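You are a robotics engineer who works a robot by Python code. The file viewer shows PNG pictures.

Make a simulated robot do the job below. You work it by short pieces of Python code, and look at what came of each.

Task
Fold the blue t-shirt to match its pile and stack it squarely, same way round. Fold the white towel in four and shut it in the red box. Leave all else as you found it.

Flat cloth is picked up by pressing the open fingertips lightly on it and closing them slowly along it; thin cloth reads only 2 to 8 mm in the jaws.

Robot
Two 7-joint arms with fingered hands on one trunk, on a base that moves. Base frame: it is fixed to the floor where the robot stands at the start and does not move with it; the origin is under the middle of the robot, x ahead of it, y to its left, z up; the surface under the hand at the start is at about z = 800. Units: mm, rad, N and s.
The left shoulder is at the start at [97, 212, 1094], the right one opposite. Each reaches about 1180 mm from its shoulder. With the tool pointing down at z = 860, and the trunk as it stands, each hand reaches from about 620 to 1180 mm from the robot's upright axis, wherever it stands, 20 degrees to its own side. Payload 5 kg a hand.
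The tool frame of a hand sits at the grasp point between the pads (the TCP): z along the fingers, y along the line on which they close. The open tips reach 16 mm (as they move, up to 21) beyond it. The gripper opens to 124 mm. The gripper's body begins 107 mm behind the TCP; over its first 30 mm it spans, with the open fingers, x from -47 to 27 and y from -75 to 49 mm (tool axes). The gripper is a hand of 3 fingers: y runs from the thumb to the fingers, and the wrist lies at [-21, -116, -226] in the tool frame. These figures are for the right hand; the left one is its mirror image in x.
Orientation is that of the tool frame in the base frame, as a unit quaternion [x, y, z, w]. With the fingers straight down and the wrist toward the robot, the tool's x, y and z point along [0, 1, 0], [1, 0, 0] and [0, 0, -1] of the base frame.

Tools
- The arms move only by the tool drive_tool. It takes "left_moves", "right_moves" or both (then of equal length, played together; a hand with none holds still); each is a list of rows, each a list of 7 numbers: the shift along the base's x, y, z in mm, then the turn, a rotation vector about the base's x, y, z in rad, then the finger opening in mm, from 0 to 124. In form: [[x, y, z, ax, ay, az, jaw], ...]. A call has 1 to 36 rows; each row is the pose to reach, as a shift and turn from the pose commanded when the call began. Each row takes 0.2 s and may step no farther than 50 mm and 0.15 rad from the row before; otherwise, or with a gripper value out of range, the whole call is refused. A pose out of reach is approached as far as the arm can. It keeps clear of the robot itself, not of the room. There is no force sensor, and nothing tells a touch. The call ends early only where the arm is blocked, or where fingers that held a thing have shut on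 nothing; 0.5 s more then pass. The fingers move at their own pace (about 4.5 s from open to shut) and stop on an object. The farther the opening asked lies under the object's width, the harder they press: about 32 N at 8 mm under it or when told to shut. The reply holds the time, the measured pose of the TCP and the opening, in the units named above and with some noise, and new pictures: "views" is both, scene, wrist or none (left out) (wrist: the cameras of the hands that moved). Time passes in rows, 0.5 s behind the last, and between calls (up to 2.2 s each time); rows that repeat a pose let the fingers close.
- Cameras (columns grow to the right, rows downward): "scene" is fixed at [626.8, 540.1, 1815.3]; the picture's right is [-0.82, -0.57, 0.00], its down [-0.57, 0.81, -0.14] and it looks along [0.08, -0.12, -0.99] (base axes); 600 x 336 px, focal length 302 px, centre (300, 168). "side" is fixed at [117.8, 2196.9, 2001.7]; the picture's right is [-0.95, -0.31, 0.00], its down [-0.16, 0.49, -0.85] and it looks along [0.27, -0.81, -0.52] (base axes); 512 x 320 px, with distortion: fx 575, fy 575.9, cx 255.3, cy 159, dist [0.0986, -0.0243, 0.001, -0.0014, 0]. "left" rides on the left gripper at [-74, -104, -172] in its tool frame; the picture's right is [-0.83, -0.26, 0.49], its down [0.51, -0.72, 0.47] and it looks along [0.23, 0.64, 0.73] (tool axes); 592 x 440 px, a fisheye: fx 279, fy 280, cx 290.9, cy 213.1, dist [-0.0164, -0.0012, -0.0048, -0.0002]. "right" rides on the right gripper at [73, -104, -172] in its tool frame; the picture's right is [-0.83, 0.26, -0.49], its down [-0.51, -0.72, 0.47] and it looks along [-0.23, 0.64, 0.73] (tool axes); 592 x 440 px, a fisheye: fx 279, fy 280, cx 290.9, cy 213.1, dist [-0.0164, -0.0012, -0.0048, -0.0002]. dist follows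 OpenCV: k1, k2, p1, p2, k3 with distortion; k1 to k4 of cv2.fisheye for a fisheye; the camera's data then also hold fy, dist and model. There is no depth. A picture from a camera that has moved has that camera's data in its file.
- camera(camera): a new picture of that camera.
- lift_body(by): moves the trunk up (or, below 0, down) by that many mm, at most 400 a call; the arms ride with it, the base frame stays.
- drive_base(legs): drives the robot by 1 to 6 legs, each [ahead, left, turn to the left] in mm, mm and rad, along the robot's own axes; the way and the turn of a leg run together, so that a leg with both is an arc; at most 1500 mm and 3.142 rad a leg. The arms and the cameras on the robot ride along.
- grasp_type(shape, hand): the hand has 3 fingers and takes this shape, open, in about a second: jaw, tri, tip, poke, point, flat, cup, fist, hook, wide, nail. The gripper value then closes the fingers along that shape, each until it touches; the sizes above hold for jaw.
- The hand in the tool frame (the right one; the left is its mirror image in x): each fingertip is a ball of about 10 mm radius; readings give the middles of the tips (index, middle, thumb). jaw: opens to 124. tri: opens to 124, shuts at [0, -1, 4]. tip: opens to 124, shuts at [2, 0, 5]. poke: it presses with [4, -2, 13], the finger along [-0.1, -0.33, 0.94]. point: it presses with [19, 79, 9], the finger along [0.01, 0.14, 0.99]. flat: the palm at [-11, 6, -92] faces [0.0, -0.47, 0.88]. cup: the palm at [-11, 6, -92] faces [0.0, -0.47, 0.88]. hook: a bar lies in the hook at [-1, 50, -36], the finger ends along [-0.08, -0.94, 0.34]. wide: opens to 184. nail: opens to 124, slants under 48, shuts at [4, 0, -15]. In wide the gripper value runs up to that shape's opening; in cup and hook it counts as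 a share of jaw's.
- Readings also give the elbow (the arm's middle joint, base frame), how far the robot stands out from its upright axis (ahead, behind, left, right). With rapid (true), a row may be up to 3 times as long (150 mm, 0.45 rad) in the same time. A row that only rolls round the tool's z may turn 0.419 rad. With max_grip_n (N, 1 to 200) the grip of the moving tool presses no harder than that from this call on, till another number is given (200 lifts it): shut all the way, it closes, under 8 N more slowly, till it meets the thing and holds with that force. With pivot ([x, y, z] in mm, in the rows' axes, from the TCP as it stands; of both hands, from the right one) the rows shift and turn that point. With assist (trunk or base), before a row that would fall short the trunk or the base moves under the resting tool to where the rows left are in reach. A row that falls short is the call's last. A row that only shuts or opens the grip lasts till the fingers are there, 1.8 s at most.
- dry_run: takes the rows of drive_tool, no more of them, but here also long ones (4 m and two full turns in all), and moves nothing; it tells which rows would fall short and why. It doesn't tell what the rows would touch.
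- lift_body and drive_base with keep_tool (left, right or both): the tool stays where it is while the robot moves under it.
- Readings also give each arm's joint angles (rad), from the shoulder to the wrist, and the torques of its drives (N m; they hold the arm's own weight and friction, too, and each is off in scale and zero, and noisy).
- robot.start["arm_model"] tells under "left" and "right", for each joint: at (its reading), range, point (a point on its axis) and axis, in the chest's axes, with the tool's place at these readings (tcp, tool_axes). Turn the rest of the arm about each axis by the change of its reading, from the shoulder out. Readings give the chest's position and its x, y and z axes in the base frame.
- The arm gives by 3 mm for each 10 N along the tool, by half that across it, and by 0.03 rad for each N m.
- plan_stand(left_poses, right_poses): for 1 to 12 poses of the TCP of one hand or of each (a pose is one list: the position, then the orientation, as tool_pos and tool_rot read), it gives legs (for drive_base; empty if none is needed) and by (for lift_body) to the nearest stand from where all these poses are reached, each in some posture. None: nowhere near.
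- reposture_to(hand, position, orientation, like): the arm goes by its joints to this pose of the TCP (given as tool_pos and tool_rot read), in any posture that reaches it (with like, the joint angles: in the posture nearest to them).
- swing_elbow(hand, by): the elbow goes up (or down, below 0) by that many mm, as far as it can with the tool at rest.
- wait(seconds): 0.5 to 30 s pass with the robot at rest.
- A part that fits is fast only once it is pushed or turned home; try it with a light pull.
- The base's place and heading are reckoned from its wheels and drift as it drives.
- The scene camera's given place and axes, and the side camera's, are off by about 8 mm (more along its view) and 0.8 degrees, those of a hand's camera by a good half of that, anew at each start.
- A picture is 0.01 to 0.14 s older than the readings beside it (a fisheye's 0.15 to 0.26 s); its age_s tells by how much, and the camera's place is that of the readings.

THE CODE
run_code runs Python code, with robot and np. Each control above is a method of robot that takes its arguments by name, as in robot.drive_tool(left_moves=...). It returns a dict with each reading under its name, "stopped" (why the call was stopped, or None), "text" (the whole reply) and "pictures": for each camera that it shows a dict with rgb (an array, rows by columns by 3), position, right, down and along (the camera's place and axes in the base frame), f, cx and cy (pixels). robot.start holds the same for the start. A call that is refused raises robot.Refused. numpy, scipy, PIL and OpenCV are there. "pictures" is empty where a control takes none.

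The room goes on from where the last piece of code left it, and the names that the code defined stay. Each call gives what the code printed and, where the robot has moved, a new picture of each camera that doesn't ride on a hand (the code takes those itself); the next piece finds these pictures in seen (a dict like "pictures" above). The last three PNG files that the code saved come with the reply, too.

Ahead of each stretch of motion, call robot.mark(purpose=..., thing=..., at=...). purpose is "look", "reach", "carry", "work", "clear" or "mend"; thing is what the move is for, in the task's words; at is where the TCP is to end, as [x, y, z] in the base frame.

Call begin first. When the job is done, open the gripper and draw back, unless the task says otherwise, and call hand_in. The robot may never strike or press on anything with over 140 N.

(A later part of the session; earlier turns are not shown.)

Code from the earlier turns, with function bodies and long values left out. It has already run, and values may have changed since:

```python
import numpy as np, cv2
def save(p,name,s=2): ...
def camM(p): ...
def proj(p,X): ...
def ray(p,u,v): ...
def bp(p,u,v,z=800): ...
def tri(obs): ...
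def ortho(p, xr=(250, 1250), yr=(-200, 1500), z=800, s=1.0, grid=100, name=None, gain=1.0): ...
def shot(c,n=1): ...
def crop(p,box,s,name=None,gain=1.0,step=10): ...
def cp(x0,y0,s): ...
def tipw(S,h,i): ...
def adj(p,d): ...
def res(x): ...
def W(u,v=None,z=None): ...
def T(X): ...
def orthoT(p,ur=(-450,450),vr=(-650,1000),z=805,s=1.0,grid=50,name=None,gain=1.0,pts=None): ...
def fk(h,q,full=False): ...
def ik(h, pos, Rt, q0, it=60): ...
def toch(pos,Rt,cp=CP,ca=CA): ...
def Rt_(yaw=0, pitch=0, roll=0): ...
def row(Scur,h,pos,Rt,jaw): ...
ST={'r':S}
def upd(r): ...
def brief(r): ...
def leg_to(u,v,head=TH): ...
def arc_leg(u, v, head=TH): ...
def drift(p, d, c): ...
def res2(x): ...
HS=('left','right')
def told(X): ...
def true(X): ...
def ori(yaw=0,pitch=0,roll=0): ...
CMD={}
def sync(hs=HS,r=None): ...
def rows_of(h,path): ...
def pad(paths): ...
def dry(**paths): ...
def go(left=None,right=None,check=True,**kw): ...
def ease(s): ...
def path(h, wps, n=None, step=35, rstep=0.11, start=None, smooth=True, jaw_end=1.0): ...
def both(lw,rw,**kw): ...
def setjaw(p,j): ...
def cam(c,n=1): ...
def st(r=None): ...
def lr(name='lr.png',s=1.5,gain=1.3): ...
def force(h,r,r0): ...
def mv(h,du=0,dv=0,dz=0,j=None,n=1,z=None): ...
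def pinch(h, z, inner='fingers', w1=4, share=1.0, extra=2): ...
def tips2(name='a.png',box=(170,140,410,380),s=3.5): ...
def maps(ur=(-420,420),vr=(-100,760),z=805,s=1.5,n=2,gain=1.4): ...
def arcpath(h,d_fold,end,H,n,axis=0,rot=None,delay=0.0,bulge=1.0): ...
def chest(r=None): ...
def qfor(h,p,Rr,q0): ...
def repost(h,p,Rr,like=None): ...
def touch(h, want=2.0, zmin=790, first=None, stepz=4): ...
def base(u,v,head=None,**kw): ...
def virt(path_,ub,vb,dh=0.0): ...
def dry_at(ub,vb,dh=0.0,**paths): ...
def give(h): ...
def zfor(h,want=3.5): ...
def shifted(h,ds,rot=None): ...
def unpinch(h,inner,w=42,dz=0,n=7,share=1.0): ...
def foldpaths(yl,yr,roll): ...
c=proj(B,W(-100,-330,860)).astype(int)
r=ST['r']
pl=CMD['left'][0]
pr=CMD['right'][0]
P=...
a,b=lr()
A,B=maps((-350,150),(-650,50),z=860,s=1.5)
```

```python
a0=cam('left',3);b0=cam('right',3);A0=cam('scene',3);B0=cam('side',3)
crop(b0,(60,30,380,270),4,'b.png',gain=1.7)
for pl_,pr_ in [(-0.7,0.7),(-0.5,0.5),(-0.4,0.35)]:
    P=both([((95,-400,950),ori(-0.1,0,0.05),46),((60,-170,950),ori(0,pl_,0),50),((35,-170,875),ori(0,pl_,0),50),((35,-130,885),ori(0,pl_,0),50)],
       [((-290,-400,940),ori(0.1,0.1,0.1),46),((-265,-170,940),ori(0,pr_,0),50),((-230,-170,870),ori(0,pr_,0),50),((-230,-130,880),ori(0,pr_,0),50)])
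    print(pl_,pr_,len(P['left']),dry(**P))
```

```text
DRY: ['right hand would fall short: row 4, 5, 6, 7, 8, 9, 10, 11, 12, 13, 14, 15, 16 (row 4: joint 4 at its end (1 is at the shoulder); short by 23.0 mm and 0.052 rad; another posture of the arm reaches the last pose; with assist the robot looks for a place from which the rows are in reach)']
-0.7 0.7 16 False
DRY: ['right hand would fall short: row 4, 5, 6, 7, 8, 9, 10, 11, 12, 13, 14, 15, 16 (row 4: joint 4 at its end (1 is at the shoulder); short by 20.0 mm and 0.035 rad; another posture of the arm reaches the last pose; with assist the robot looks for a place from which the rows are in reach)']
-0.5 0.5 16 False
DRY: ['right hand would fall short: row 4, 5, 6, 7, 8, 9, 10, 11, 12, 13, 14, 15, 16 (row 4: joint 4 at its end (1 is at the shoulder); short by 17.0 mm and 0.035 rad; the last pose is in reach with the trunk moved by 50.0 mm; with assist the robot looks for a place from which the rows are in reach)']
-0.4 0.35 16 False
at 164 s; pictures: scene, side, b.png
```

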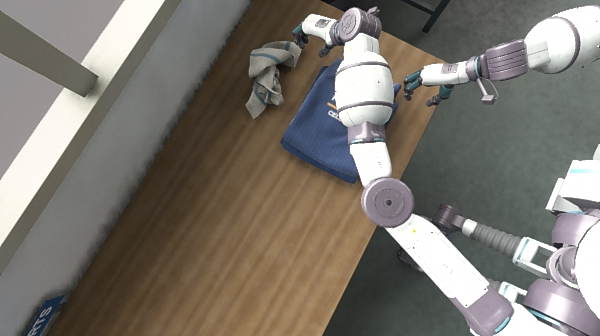

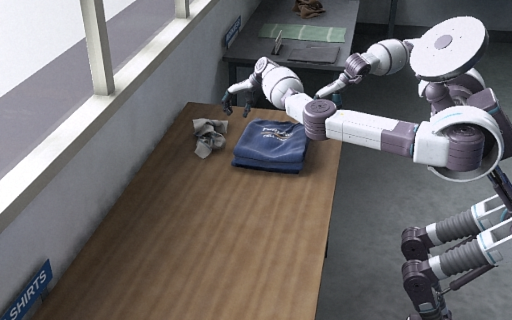

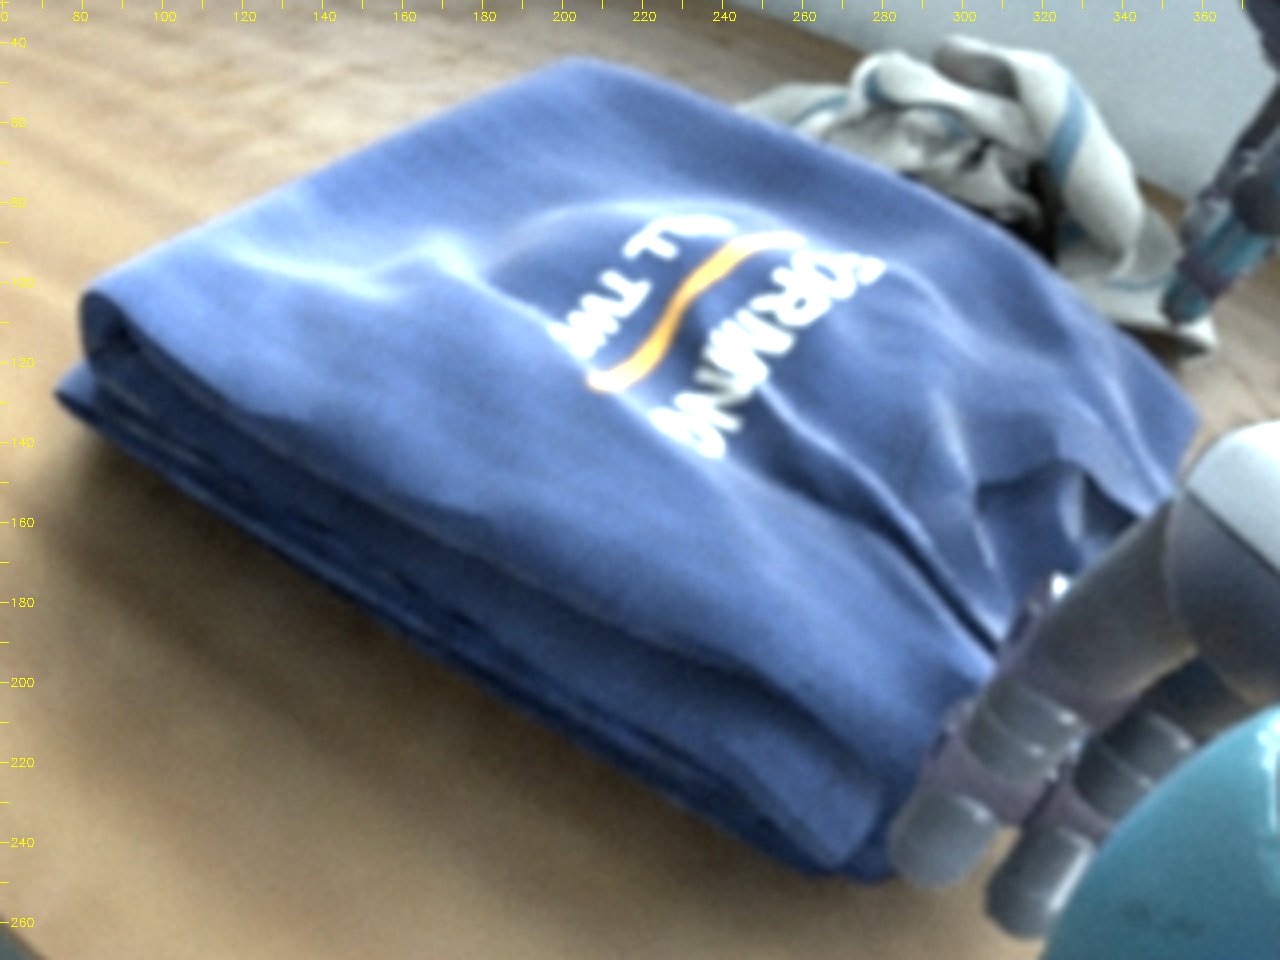

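```python
for pl_,pr_ in [(-0.4,0.35),(-0.35,0.25),(-0.3,0.15)]:
    P=both([((95,-400,950),ori(-0.1,0,0.05),46),((50,-280,955),ori(-0.05,pl_/2,0),50),((35,-170,940),ori(0,pl_,0),50),((25,-170,875),ori(0,pl_,0),50),((25,-130,885),ori(0,pl_,0),50)],
       [((-262,-430,940),ori(0.1,0.0,0.15),46),((-225,-300,950),ori(0.05,0.05,0.05),46),((-222,-170,935),ori(0,pr_,0),50),((-222,-170,870),ori(0,pr_,0),50),((-222,-130,880),ori(0,pr_,0),50)])
    print(pl_,pr_,len(P['left']),dry(**P))
```

```text
-0.4 0.35 16 True
-0.35 0.25 16 True
-0.3 0.15 16 True
at 164 s; pictures: scene, side
```

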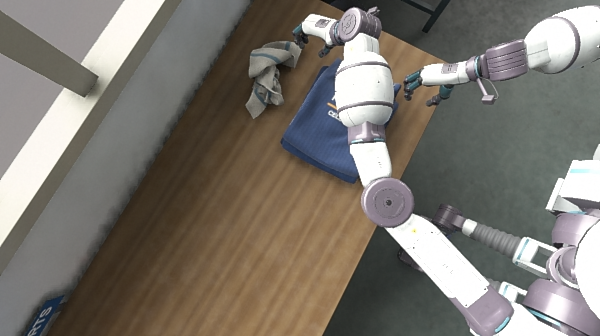

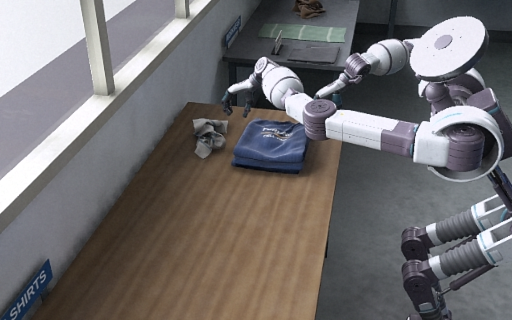

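```python
robot.mark(purpose='reach',thing='blue t-shirt',at=W(25,-165,875).tolist())
P=both([((85,-420,945),ori(-0.1,0,0.05),46),((45,-280,955),ori(-0.05,-0.2,0),50),((25,-165,935),ori(0,-0.4,0),50)],
       [((-262,-430,940),ori(0.1,0.0,0.15),46),((-225,-300,950),ori(0.05,0.08,0.05),46),((-222,-165,930),ori(0,0.35,0),50)])
go(**P); st()
a,b=lr()
A,B=maps((-350,400),(-650,50),z=860,s=1.5)
```

```text
t 166.6 
  left at [  26.  -165.4  934.9] cmd [  25. -165.  935.] w 47.9 tq [47.8, 1.23, 18.35, -1.09, -0.51, 0.4, 0.11] tips [[-8.5, 35.8, 5.7], [16.7, 35.0, 5.1], [-0.5, -34.6, 3.2]]
  right at [-222.5 -164.2  930.8] cmd [-222. -165.  930.] w 49.8 tq [29.7, 2.26, 15.82, -0.35, -1.47, 0.17, 0.03] tips [[9.2, 34.0, 4.3], [-14.7, 35.2, 4.8], [-0.1, -34.8, 2.9]]
at 167 s; pictures: scene, side, lr.png, m1.png, m2.png
```

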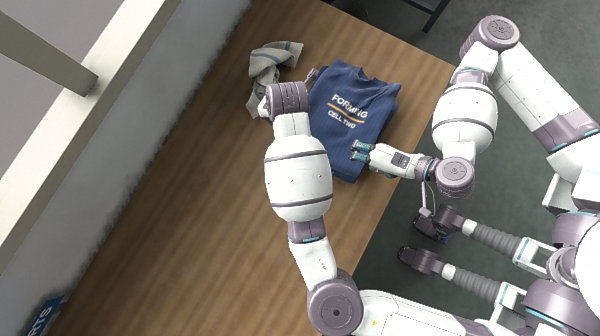

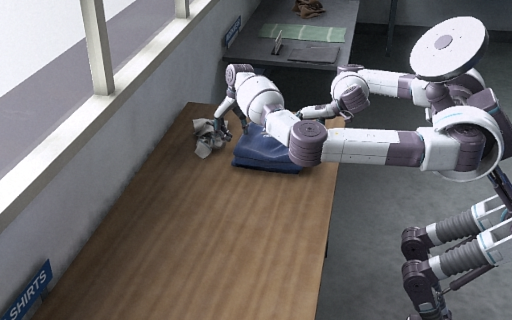

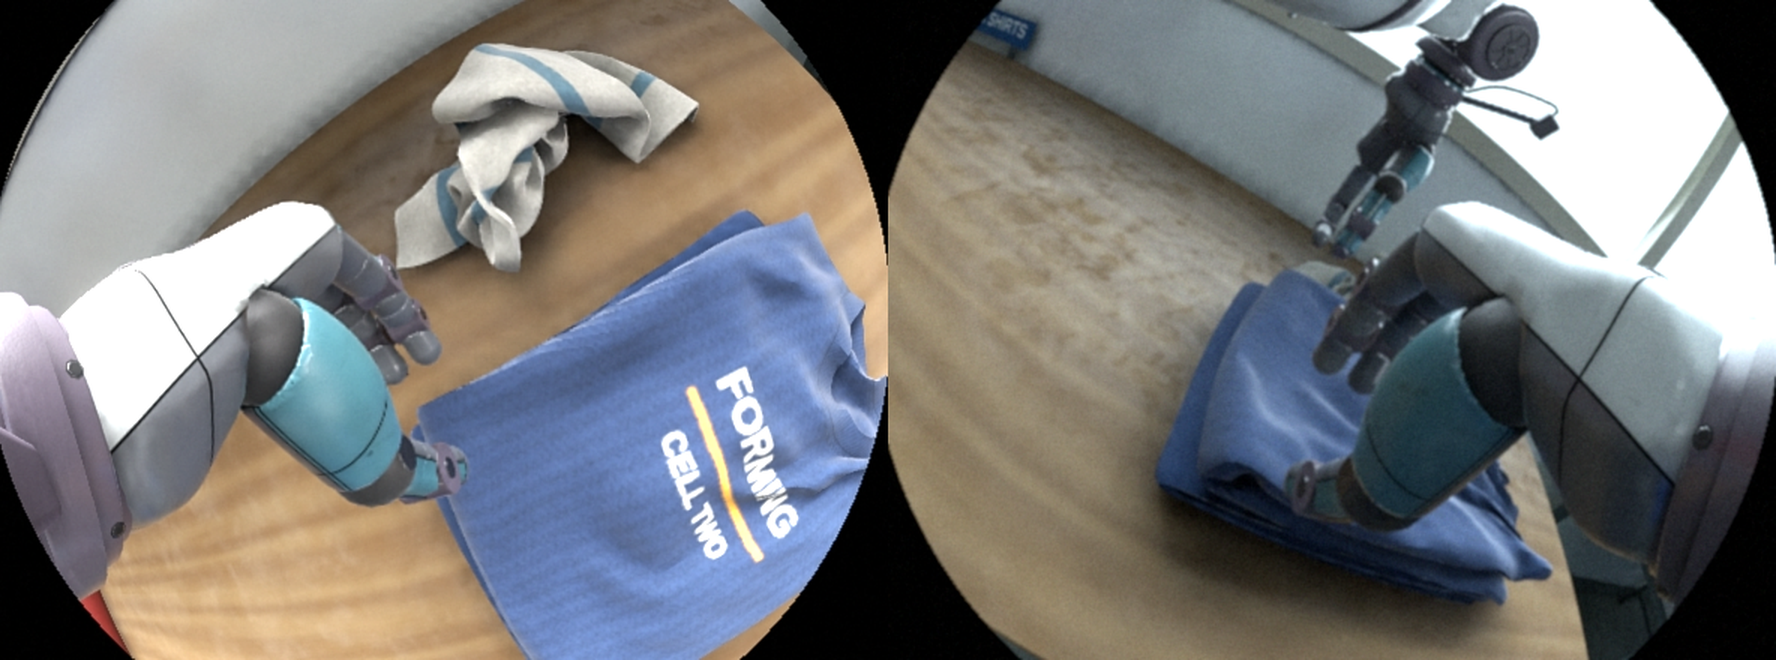

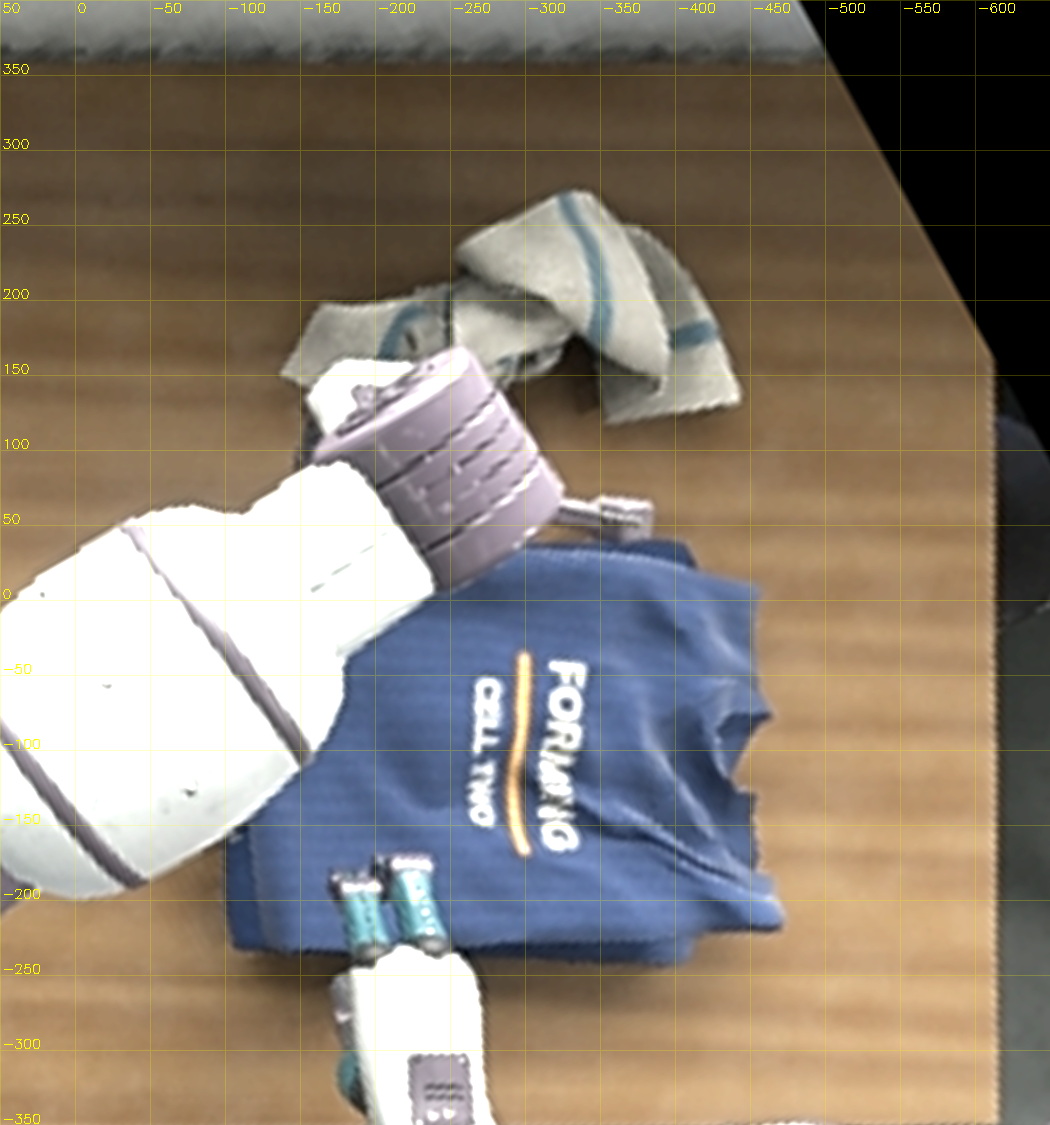

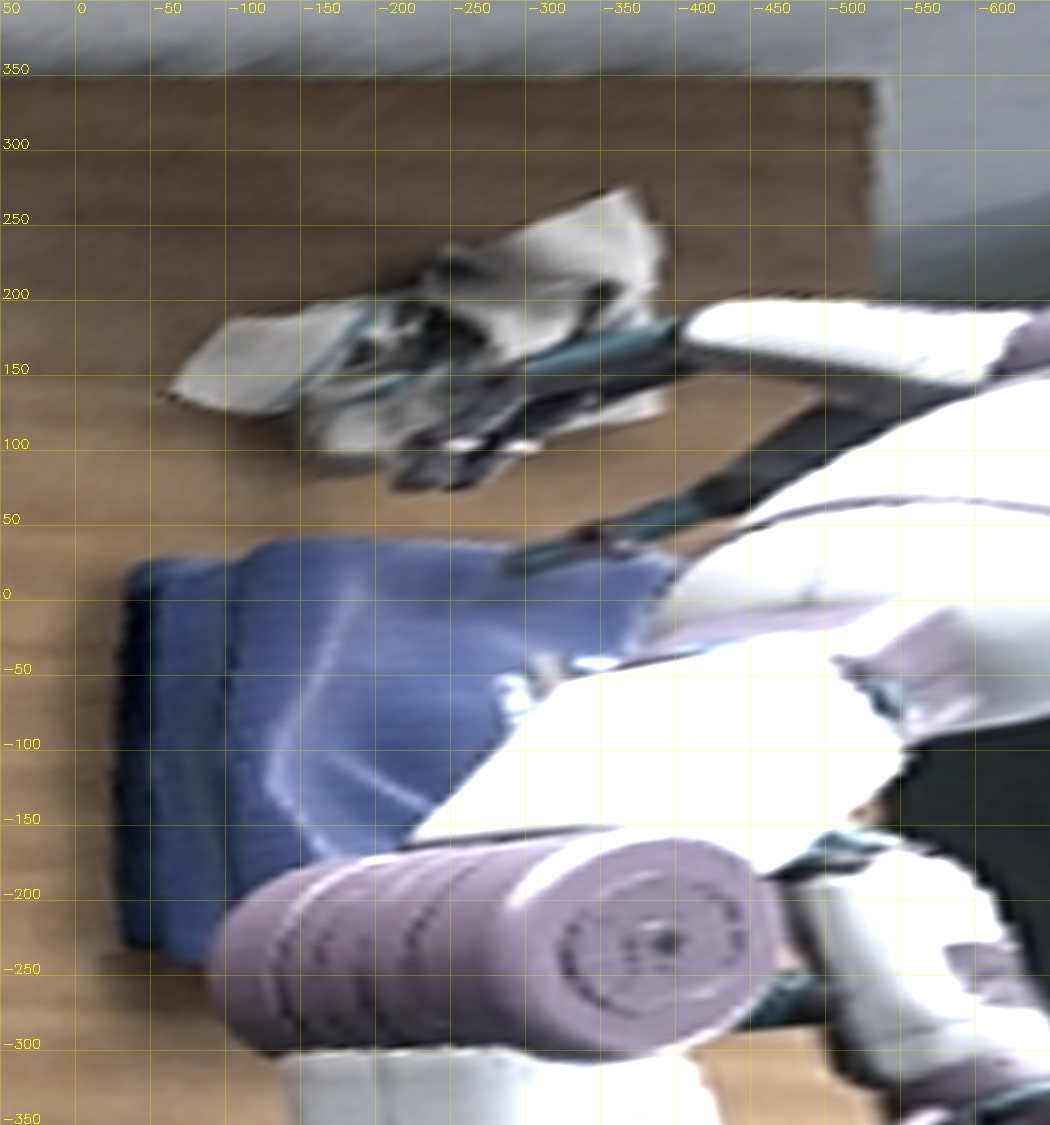

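```python
a1=cam('left',3);b1=cam('right',3);A1=cam('scene',4);B1=cam('side',3)
crop(a1,(260,120,592,440),3.5,'a.png',gain=1.5)
crop(b1,(165,160,455,420),4,'b.png',gain=1.9)
crop(A1,(295,50,415,190),8,'c.png',gain=1.7)
```

```text
at 167 s; pictures: a.png, b.png, c.png
```

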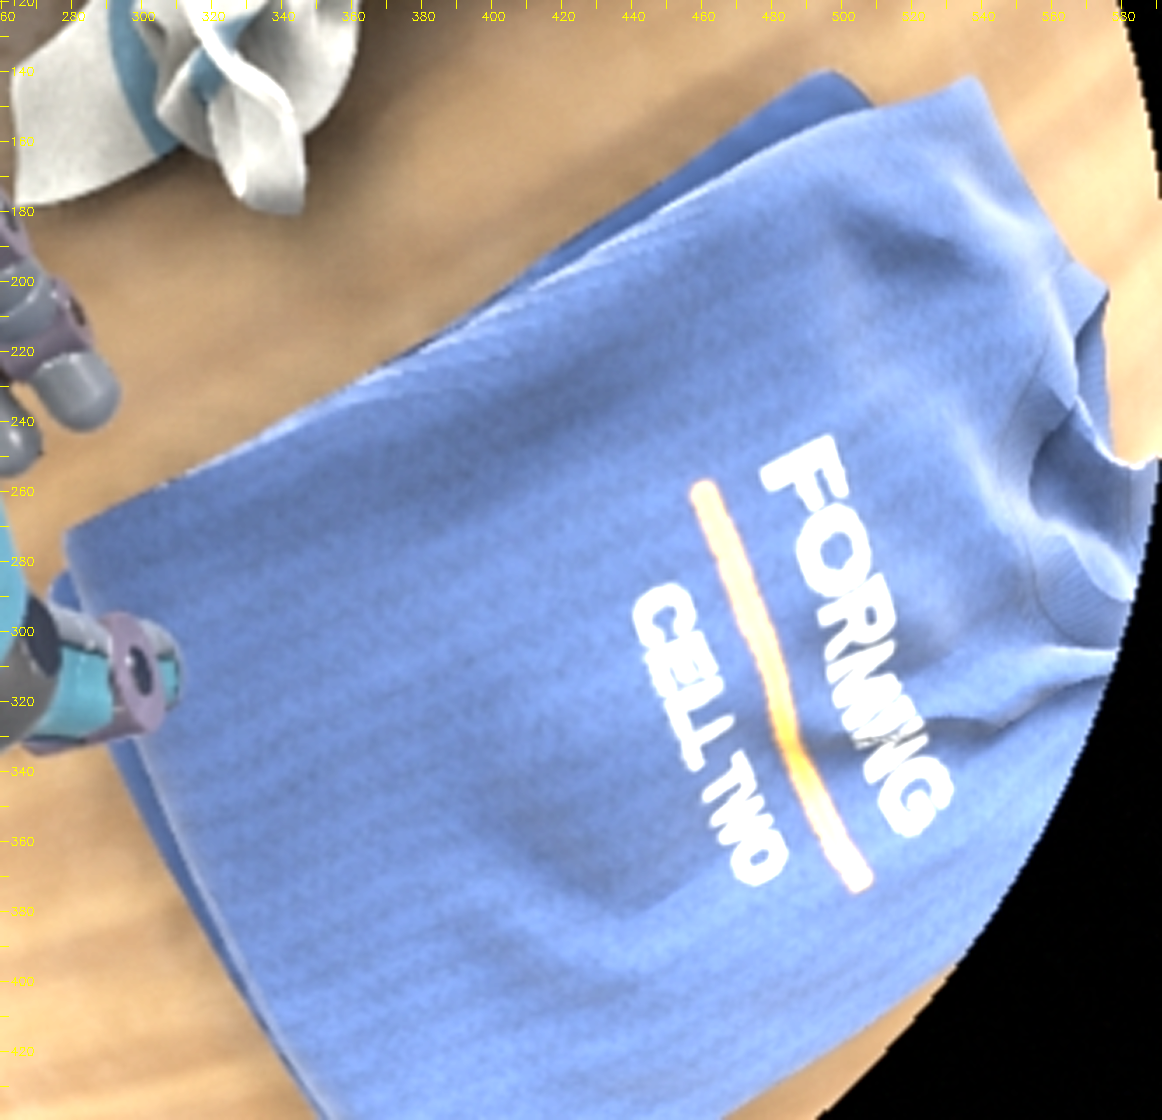

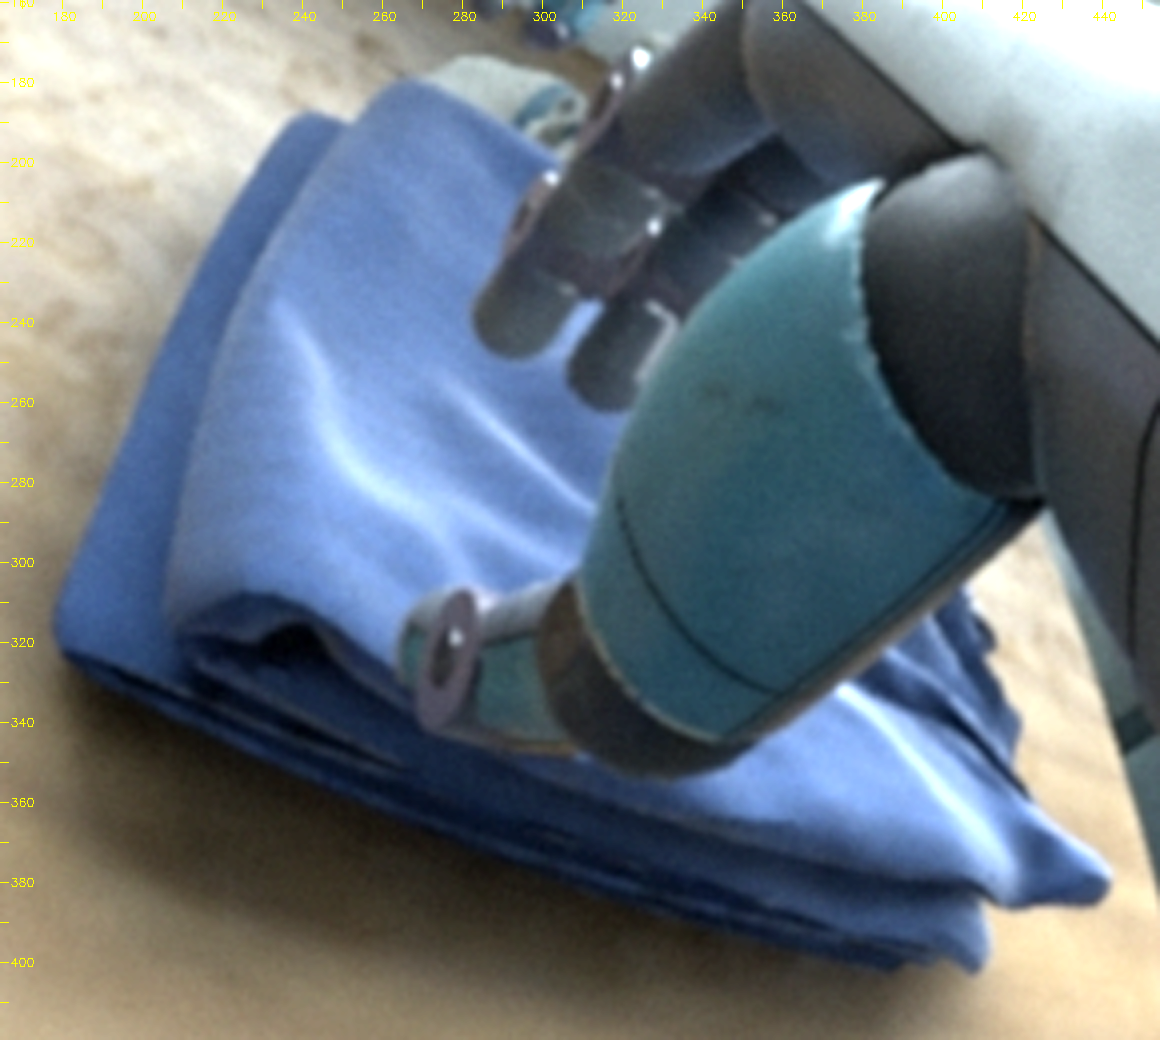

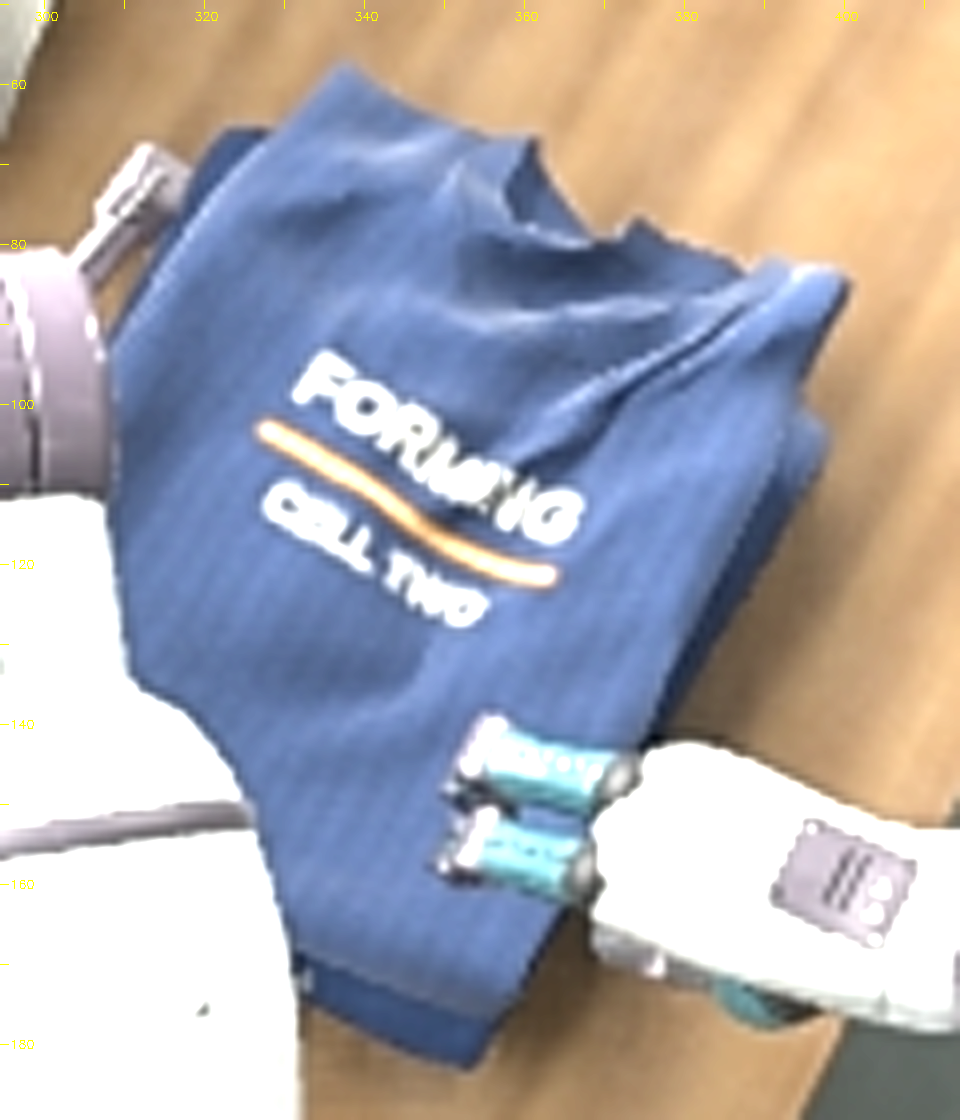

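```python
def tt(name,obs):
    X,e=tri(obs); print(name,T(X).round(0),np.round(e,1))
tt('far shoulder',[(a1,537,141),(A1,337.5,57),(b0,358,134),(a0,368,357)])
tt('near shoulder',[(b1,442,380),(A1,400.5,85)])
tt('far neck',[(a1,576,202),(A1,361,66.5)])
tt('near loop top',[(b1,230,308),(b0,86,102)])
tt('near loop inner',[(b1,238,320),(b0,88,112)])
tt('near fold end',[(b1,206,314),(b0,80,114),(A1,357,176.5)])
tt('far fold top',[(a1,283,270),(b1,266,180),(b0,205,44)])
tt('bar far',[(a1,460,259),(A1,327.5,103),(b0,258,90)])
tt('bar near',[(a1,505,371),(A1,363,121.5),(b0,208,125)])
tt('pile near fold corner',[(b1,178,317),(b0,73,128),(A1,353,183)])
tt('pile near shoulder',[(b1,409,401),(b0,267,246),(A1,398,104)])
# near edge of top half at several places (assume u=-232)
def onu(p,x,y,u0):
    o=T(p['position']); d=T(p['position']+ray(p,x,y))-o; return (o+d*(u0-o[0])/d[0]).round(0)
for x,y in [(232,308),(248,316),(262,327),(230,318),(250,326),(262,335),(245,343),(330,358),(330,364),(380,374)]: print((x,y),onu(b1,x,y,-232))
for x,y in [(86,102),(100,118),(120,133),(100,123),(120,141),(160,159),(160,163)]: print('b0',(x,y),onu(b0,x,y,-232))
print('far edge', [onu(b0,x,y,40) for x,y in [(205,44),(225,51),(245,58),(280,72),(310,89)]])
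print('far edge b1', [onu(b1,x,y,40) for x,y in [(266,180),(285,188),(303,200)]])
```

```text
far shoulder [   7. -460.  852.] [3.3 3.8 2.7 1.1]
near shoulder [-218. -464.  869.] [0.1 0.1]
far neck [ -77. -457.  871.] [1.6 1.6]
near loop top [-228. -139.  875.] [2.6 2.6]
near loop inner [-233. -150.  868.] [1.1 1.1]
near fold end [-233. -128.  856.] [4.  1.5 3.6]
far fold top [  36. -136.  867.] [3.1 4.7 4.9]
bar far [ -41. -296.  868.] [3.1 3.8 1.6]
bar near [-170. -293.  877.] [3.6 4.1 2.1]
pile near fold corner [-235. -108.  829.] [2.9 1.5 3.8]
pile near shoulder [-244. -416.  837.] [0.2 2.4 2.2]
(232, 308) [-232. -140.  877.]
(248, 316) [-232. -155.  876.]
(262, 327) [-232. -172.  871.]
(230, 318) [-232. -144.  862.]
(250, 326) [-232. -163.  864.]
(262, 335) [-232. -178.  859.]
(245, 343) [-232. -173.  835.]
(330, 358) [-232. -252.  865.]
(330, 364) [-232. -260.  855.]
(380, 374) [-232. -326.  865.]
b0 (86, 102) [-232. -149.  883.]
b0 (100, 118) [-232. -176.  870.]
b0 (120, 133) [-232. -213.  864.]
b0 (100, 123) [-232. -175.  862.]
b0 (120, 141) [-232. -211.  851.]
b0 (160, 159) [-232. -275.  859.]
b0 (160, 163) [-232. -275.  853.]
far edge [array([  40., -138.,  870.]), array([  40., -183.,  870.]), array([  40., -226.,  871.]), array([  40., -295.,  872.]), array([  40., -354.,  867.])]
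far edge b1 [array([  40., -132.,  863.]), array([  40., -166.,  869.]), array([  40., -203.,  868.])]
at 167 s; pictures: none, as the robot has not moved
```

```python
P=both([((27,-168,900),ori(0,-0.25,0),40),((26,-168,874),ori(0,-0.2,0),38)],[((-222,-165,895),ori(0,0.24,0),40),((-221,-165,868),ori(0,0.2,0),38)],step=18)
go(**P); st()
r=ST['r']
for h in HS: print(h,[T(true(tipw(r,h,i))).round(1).tolist() for i in range(3)])
a,b=tips2()
B=cam('side',3); c=proj(B,W(-100,-200,860)).astype(int)
crop(B,(c[0]-55,c[1]-35,c[0]+55,c[1]+35),10,'c.png',gain=1.4)
```

```text
t 168.1 
  left at [  26.5 -168.   873.9] cmd [  26. -168.  874.] w 37.6 tq [45.55, -1.53, 19.56, 0.29, -0.85, 0.41, 0.21] tips [[-8.9, 29.3, 5.4], [14.9, 28.9, 5.0], [0.5, -28.2, 3.9]]
  right at [-222.3 -164.6  869.1] cmd [-221. -165.  868.] w 38.0 tq [29.27, 2.37, 16.05, 1.41, -1.43, 0.03, 0.1] tips [[8.9, 27.9, 4.6], [-15.0, 29.0, 4.7], [-0.5, -29.8, 4.0]]
left [[54.2, -176.8, 862.7], [53.8, -153.0, 863.2], [-1.9, -167.5, 875.7]]
right [[-194.0, -155.6, 870.2], [-192.9, -179.5, 870.3], [-250.7, -165.1, 859.2]]
at 168 s; pictures: scene, side, a.png, c.png
```

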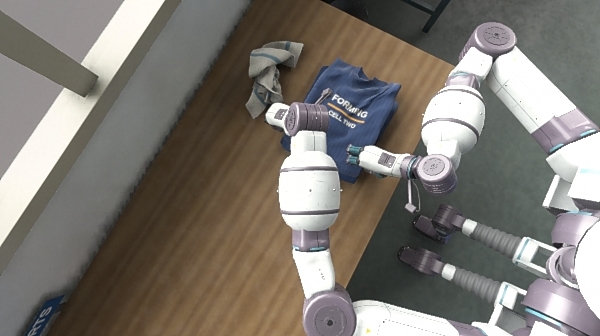

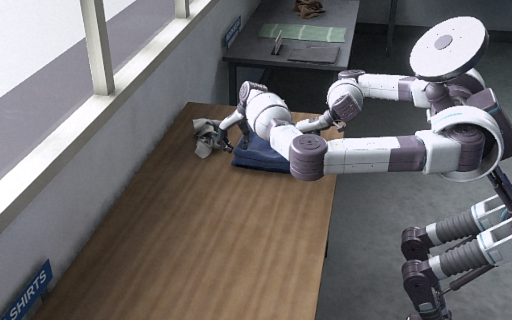

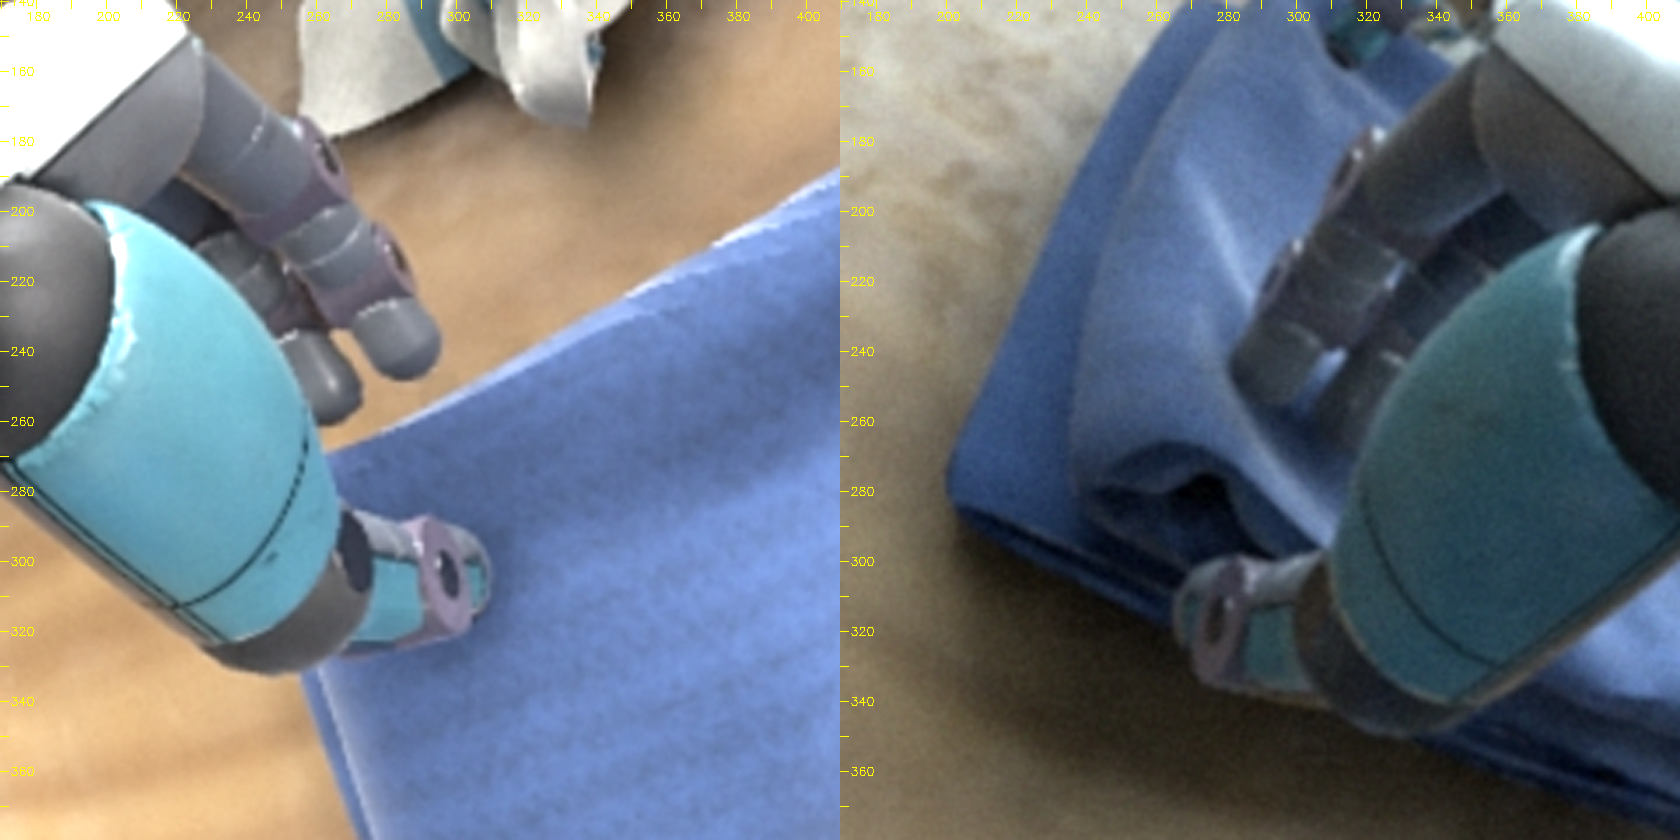

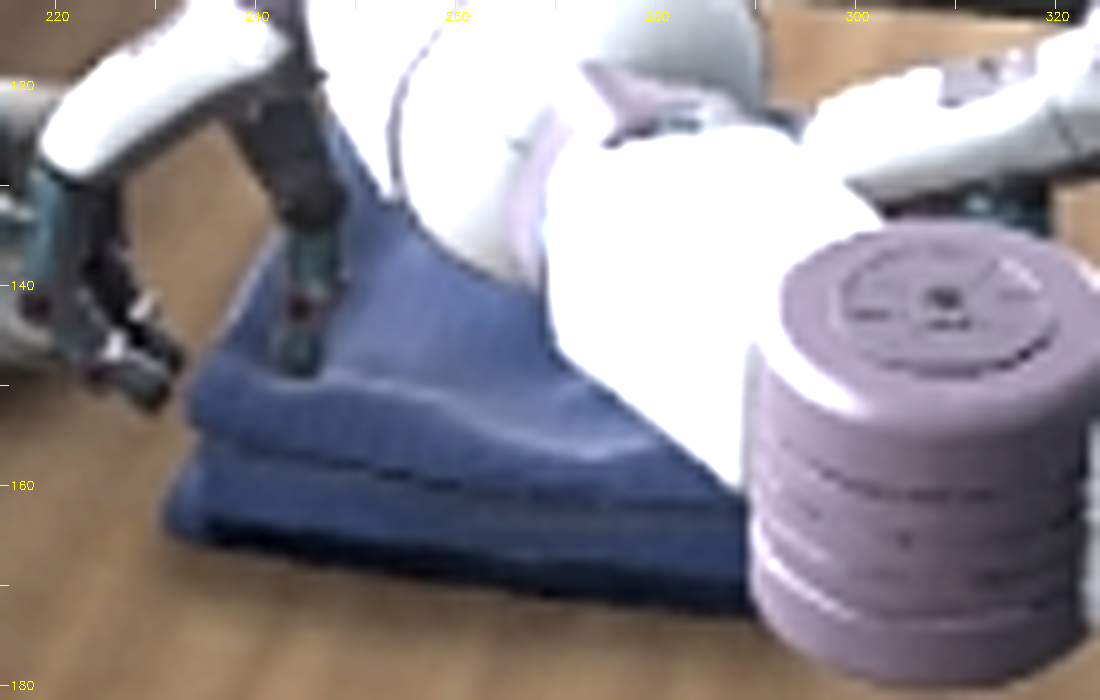

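```python
robot.mark(purpose='work',thing='blue t-shirt',at=W(9,-133,880).tolist())
go(left=pinch('left',873,inner='thumb',extra=1),right=pinch('right',867,inner='fingers',extra=1)); st()
a,b=tips2()
B=cam('side',3); c=proj(B,W(-100,-200,860)).astype(int)
crop(B,(c[0]-55,c[1]-35,c[0]+55,c[1]+35),10,'c.png',gain=1.4)
```

```text
t 170.5 
  left at [   9.4 -168.5  873.1] cmd [   9. -168.  873.] w 0.0 tq [45.3, 0.41, 19.35, -0.46, -0.49, 0.11, 0.12] tips [[-9.0, 6.6, 6.6], [15.8, 5.6, 5.7], [-0.1, -15.6, 4.3]]
  right at [-205.3 -164.5  867.6] cmd [-204. -165.  867.] w 9.5 tq [30.74, 2.42, 16.52, 1.32, -1.35, 0.17, 0.04] tips [[8.4, 11.9, 3.7], [-15.9, 11.5, 2.4], [1.2, -8.4, 1.3]]
at 171 s; pictures: scene, side, a.png, c.png
```

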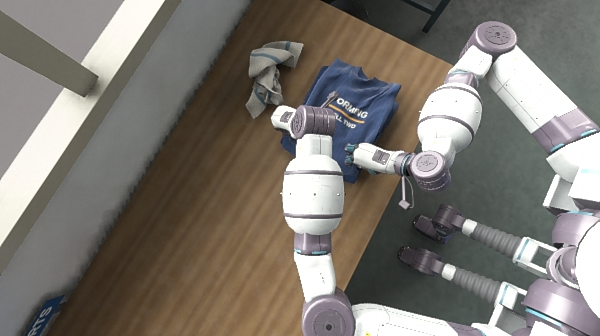

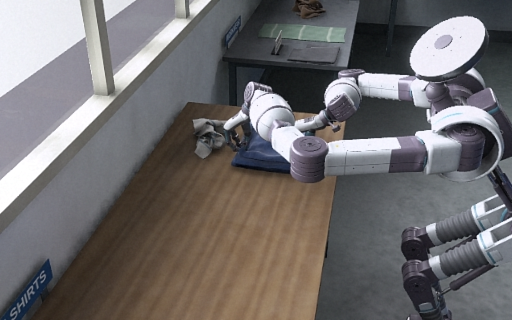

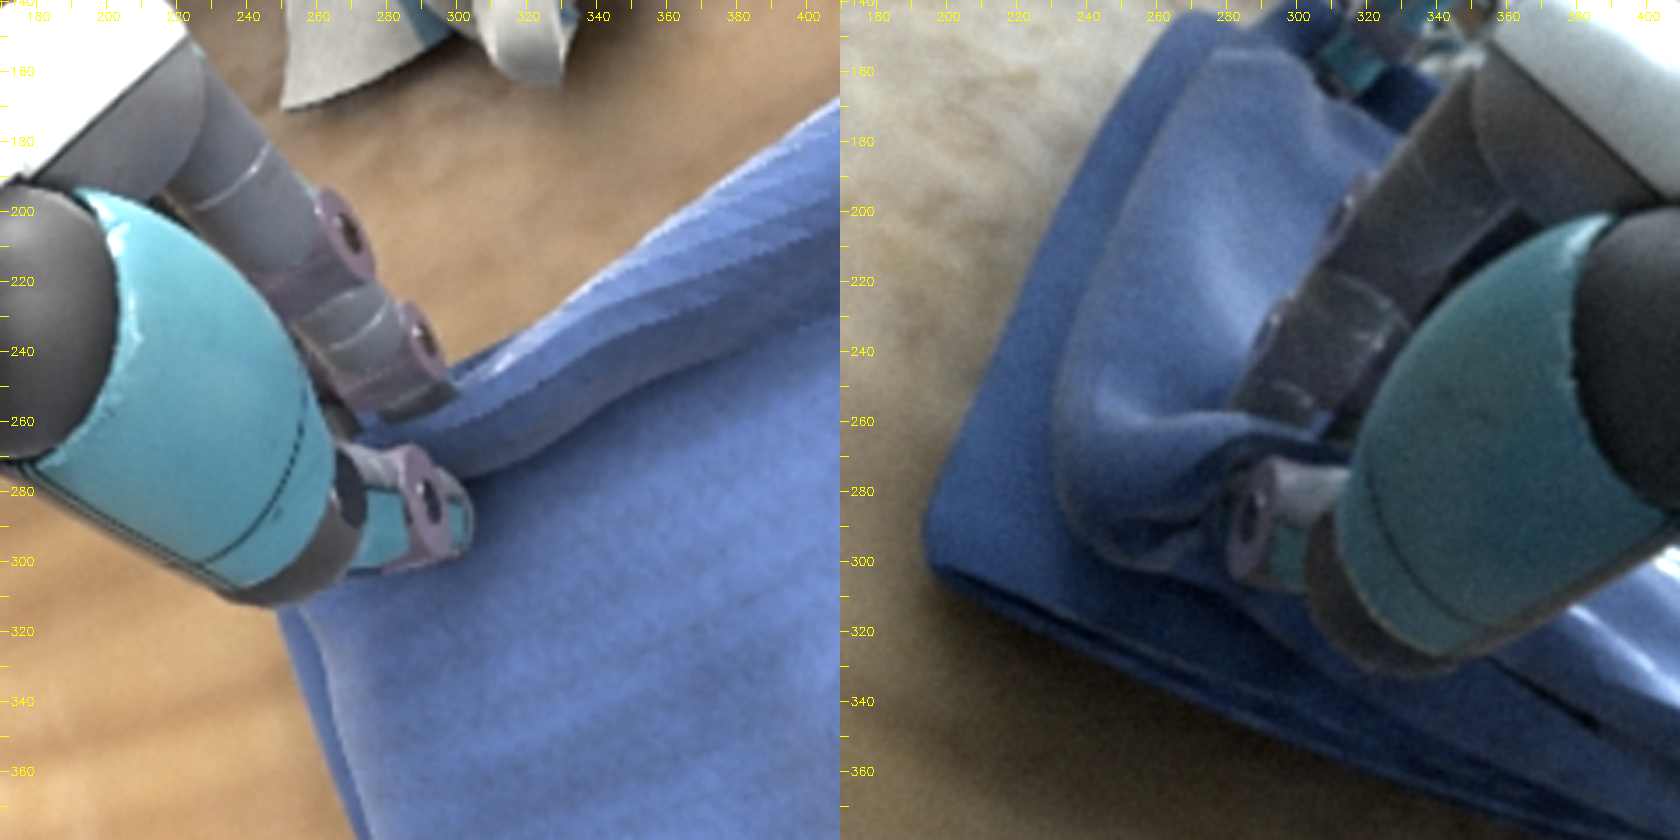

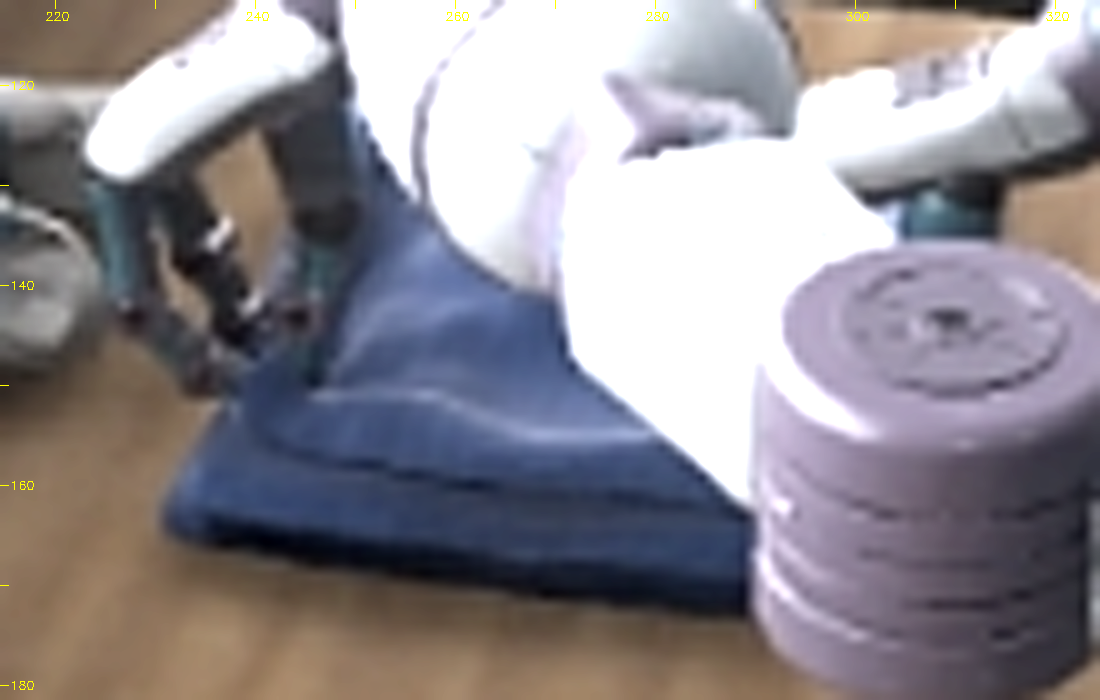

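```python
P=both(shifted('left',[(3,5,7),(12,30,9)]),shifted('right',[(-3,5,7),(-12,30,9)]),step=9)
P={h:setjaw(p,0) for h,p in P.items()}
go(**P); st()
a,b=lr()
A,B=maps((-350,150),(-550,50),z=860,s=1.8)
```

```text
t 172.8 
  left at [  21.5 -137.9  881.7] cmd [  21. -138.  882.] w 0.0 tq [45.2, 0.96, 19.86, -1.44, -1.11, 0.49, 0.1] tips [[-8.9, 6.5, 5.9], [16.9, 3.3, 3.4], [1.4, -11.8, 4.3]]
  right at [-216.3 -134.6  876.1] cmd [-216. -135.  876.] w 3.4 tq [31.61, 1.2, 16.32, 1.46, -1.26, 0.12, 0.11] tips [[4.3, 10.8, 4.3], [-16.3, 10.0, 4.2], [-2.9, -6.7, 1.3]]
at 174 s; pictures: scene, side, lr.png, m1.png, m2.png
```

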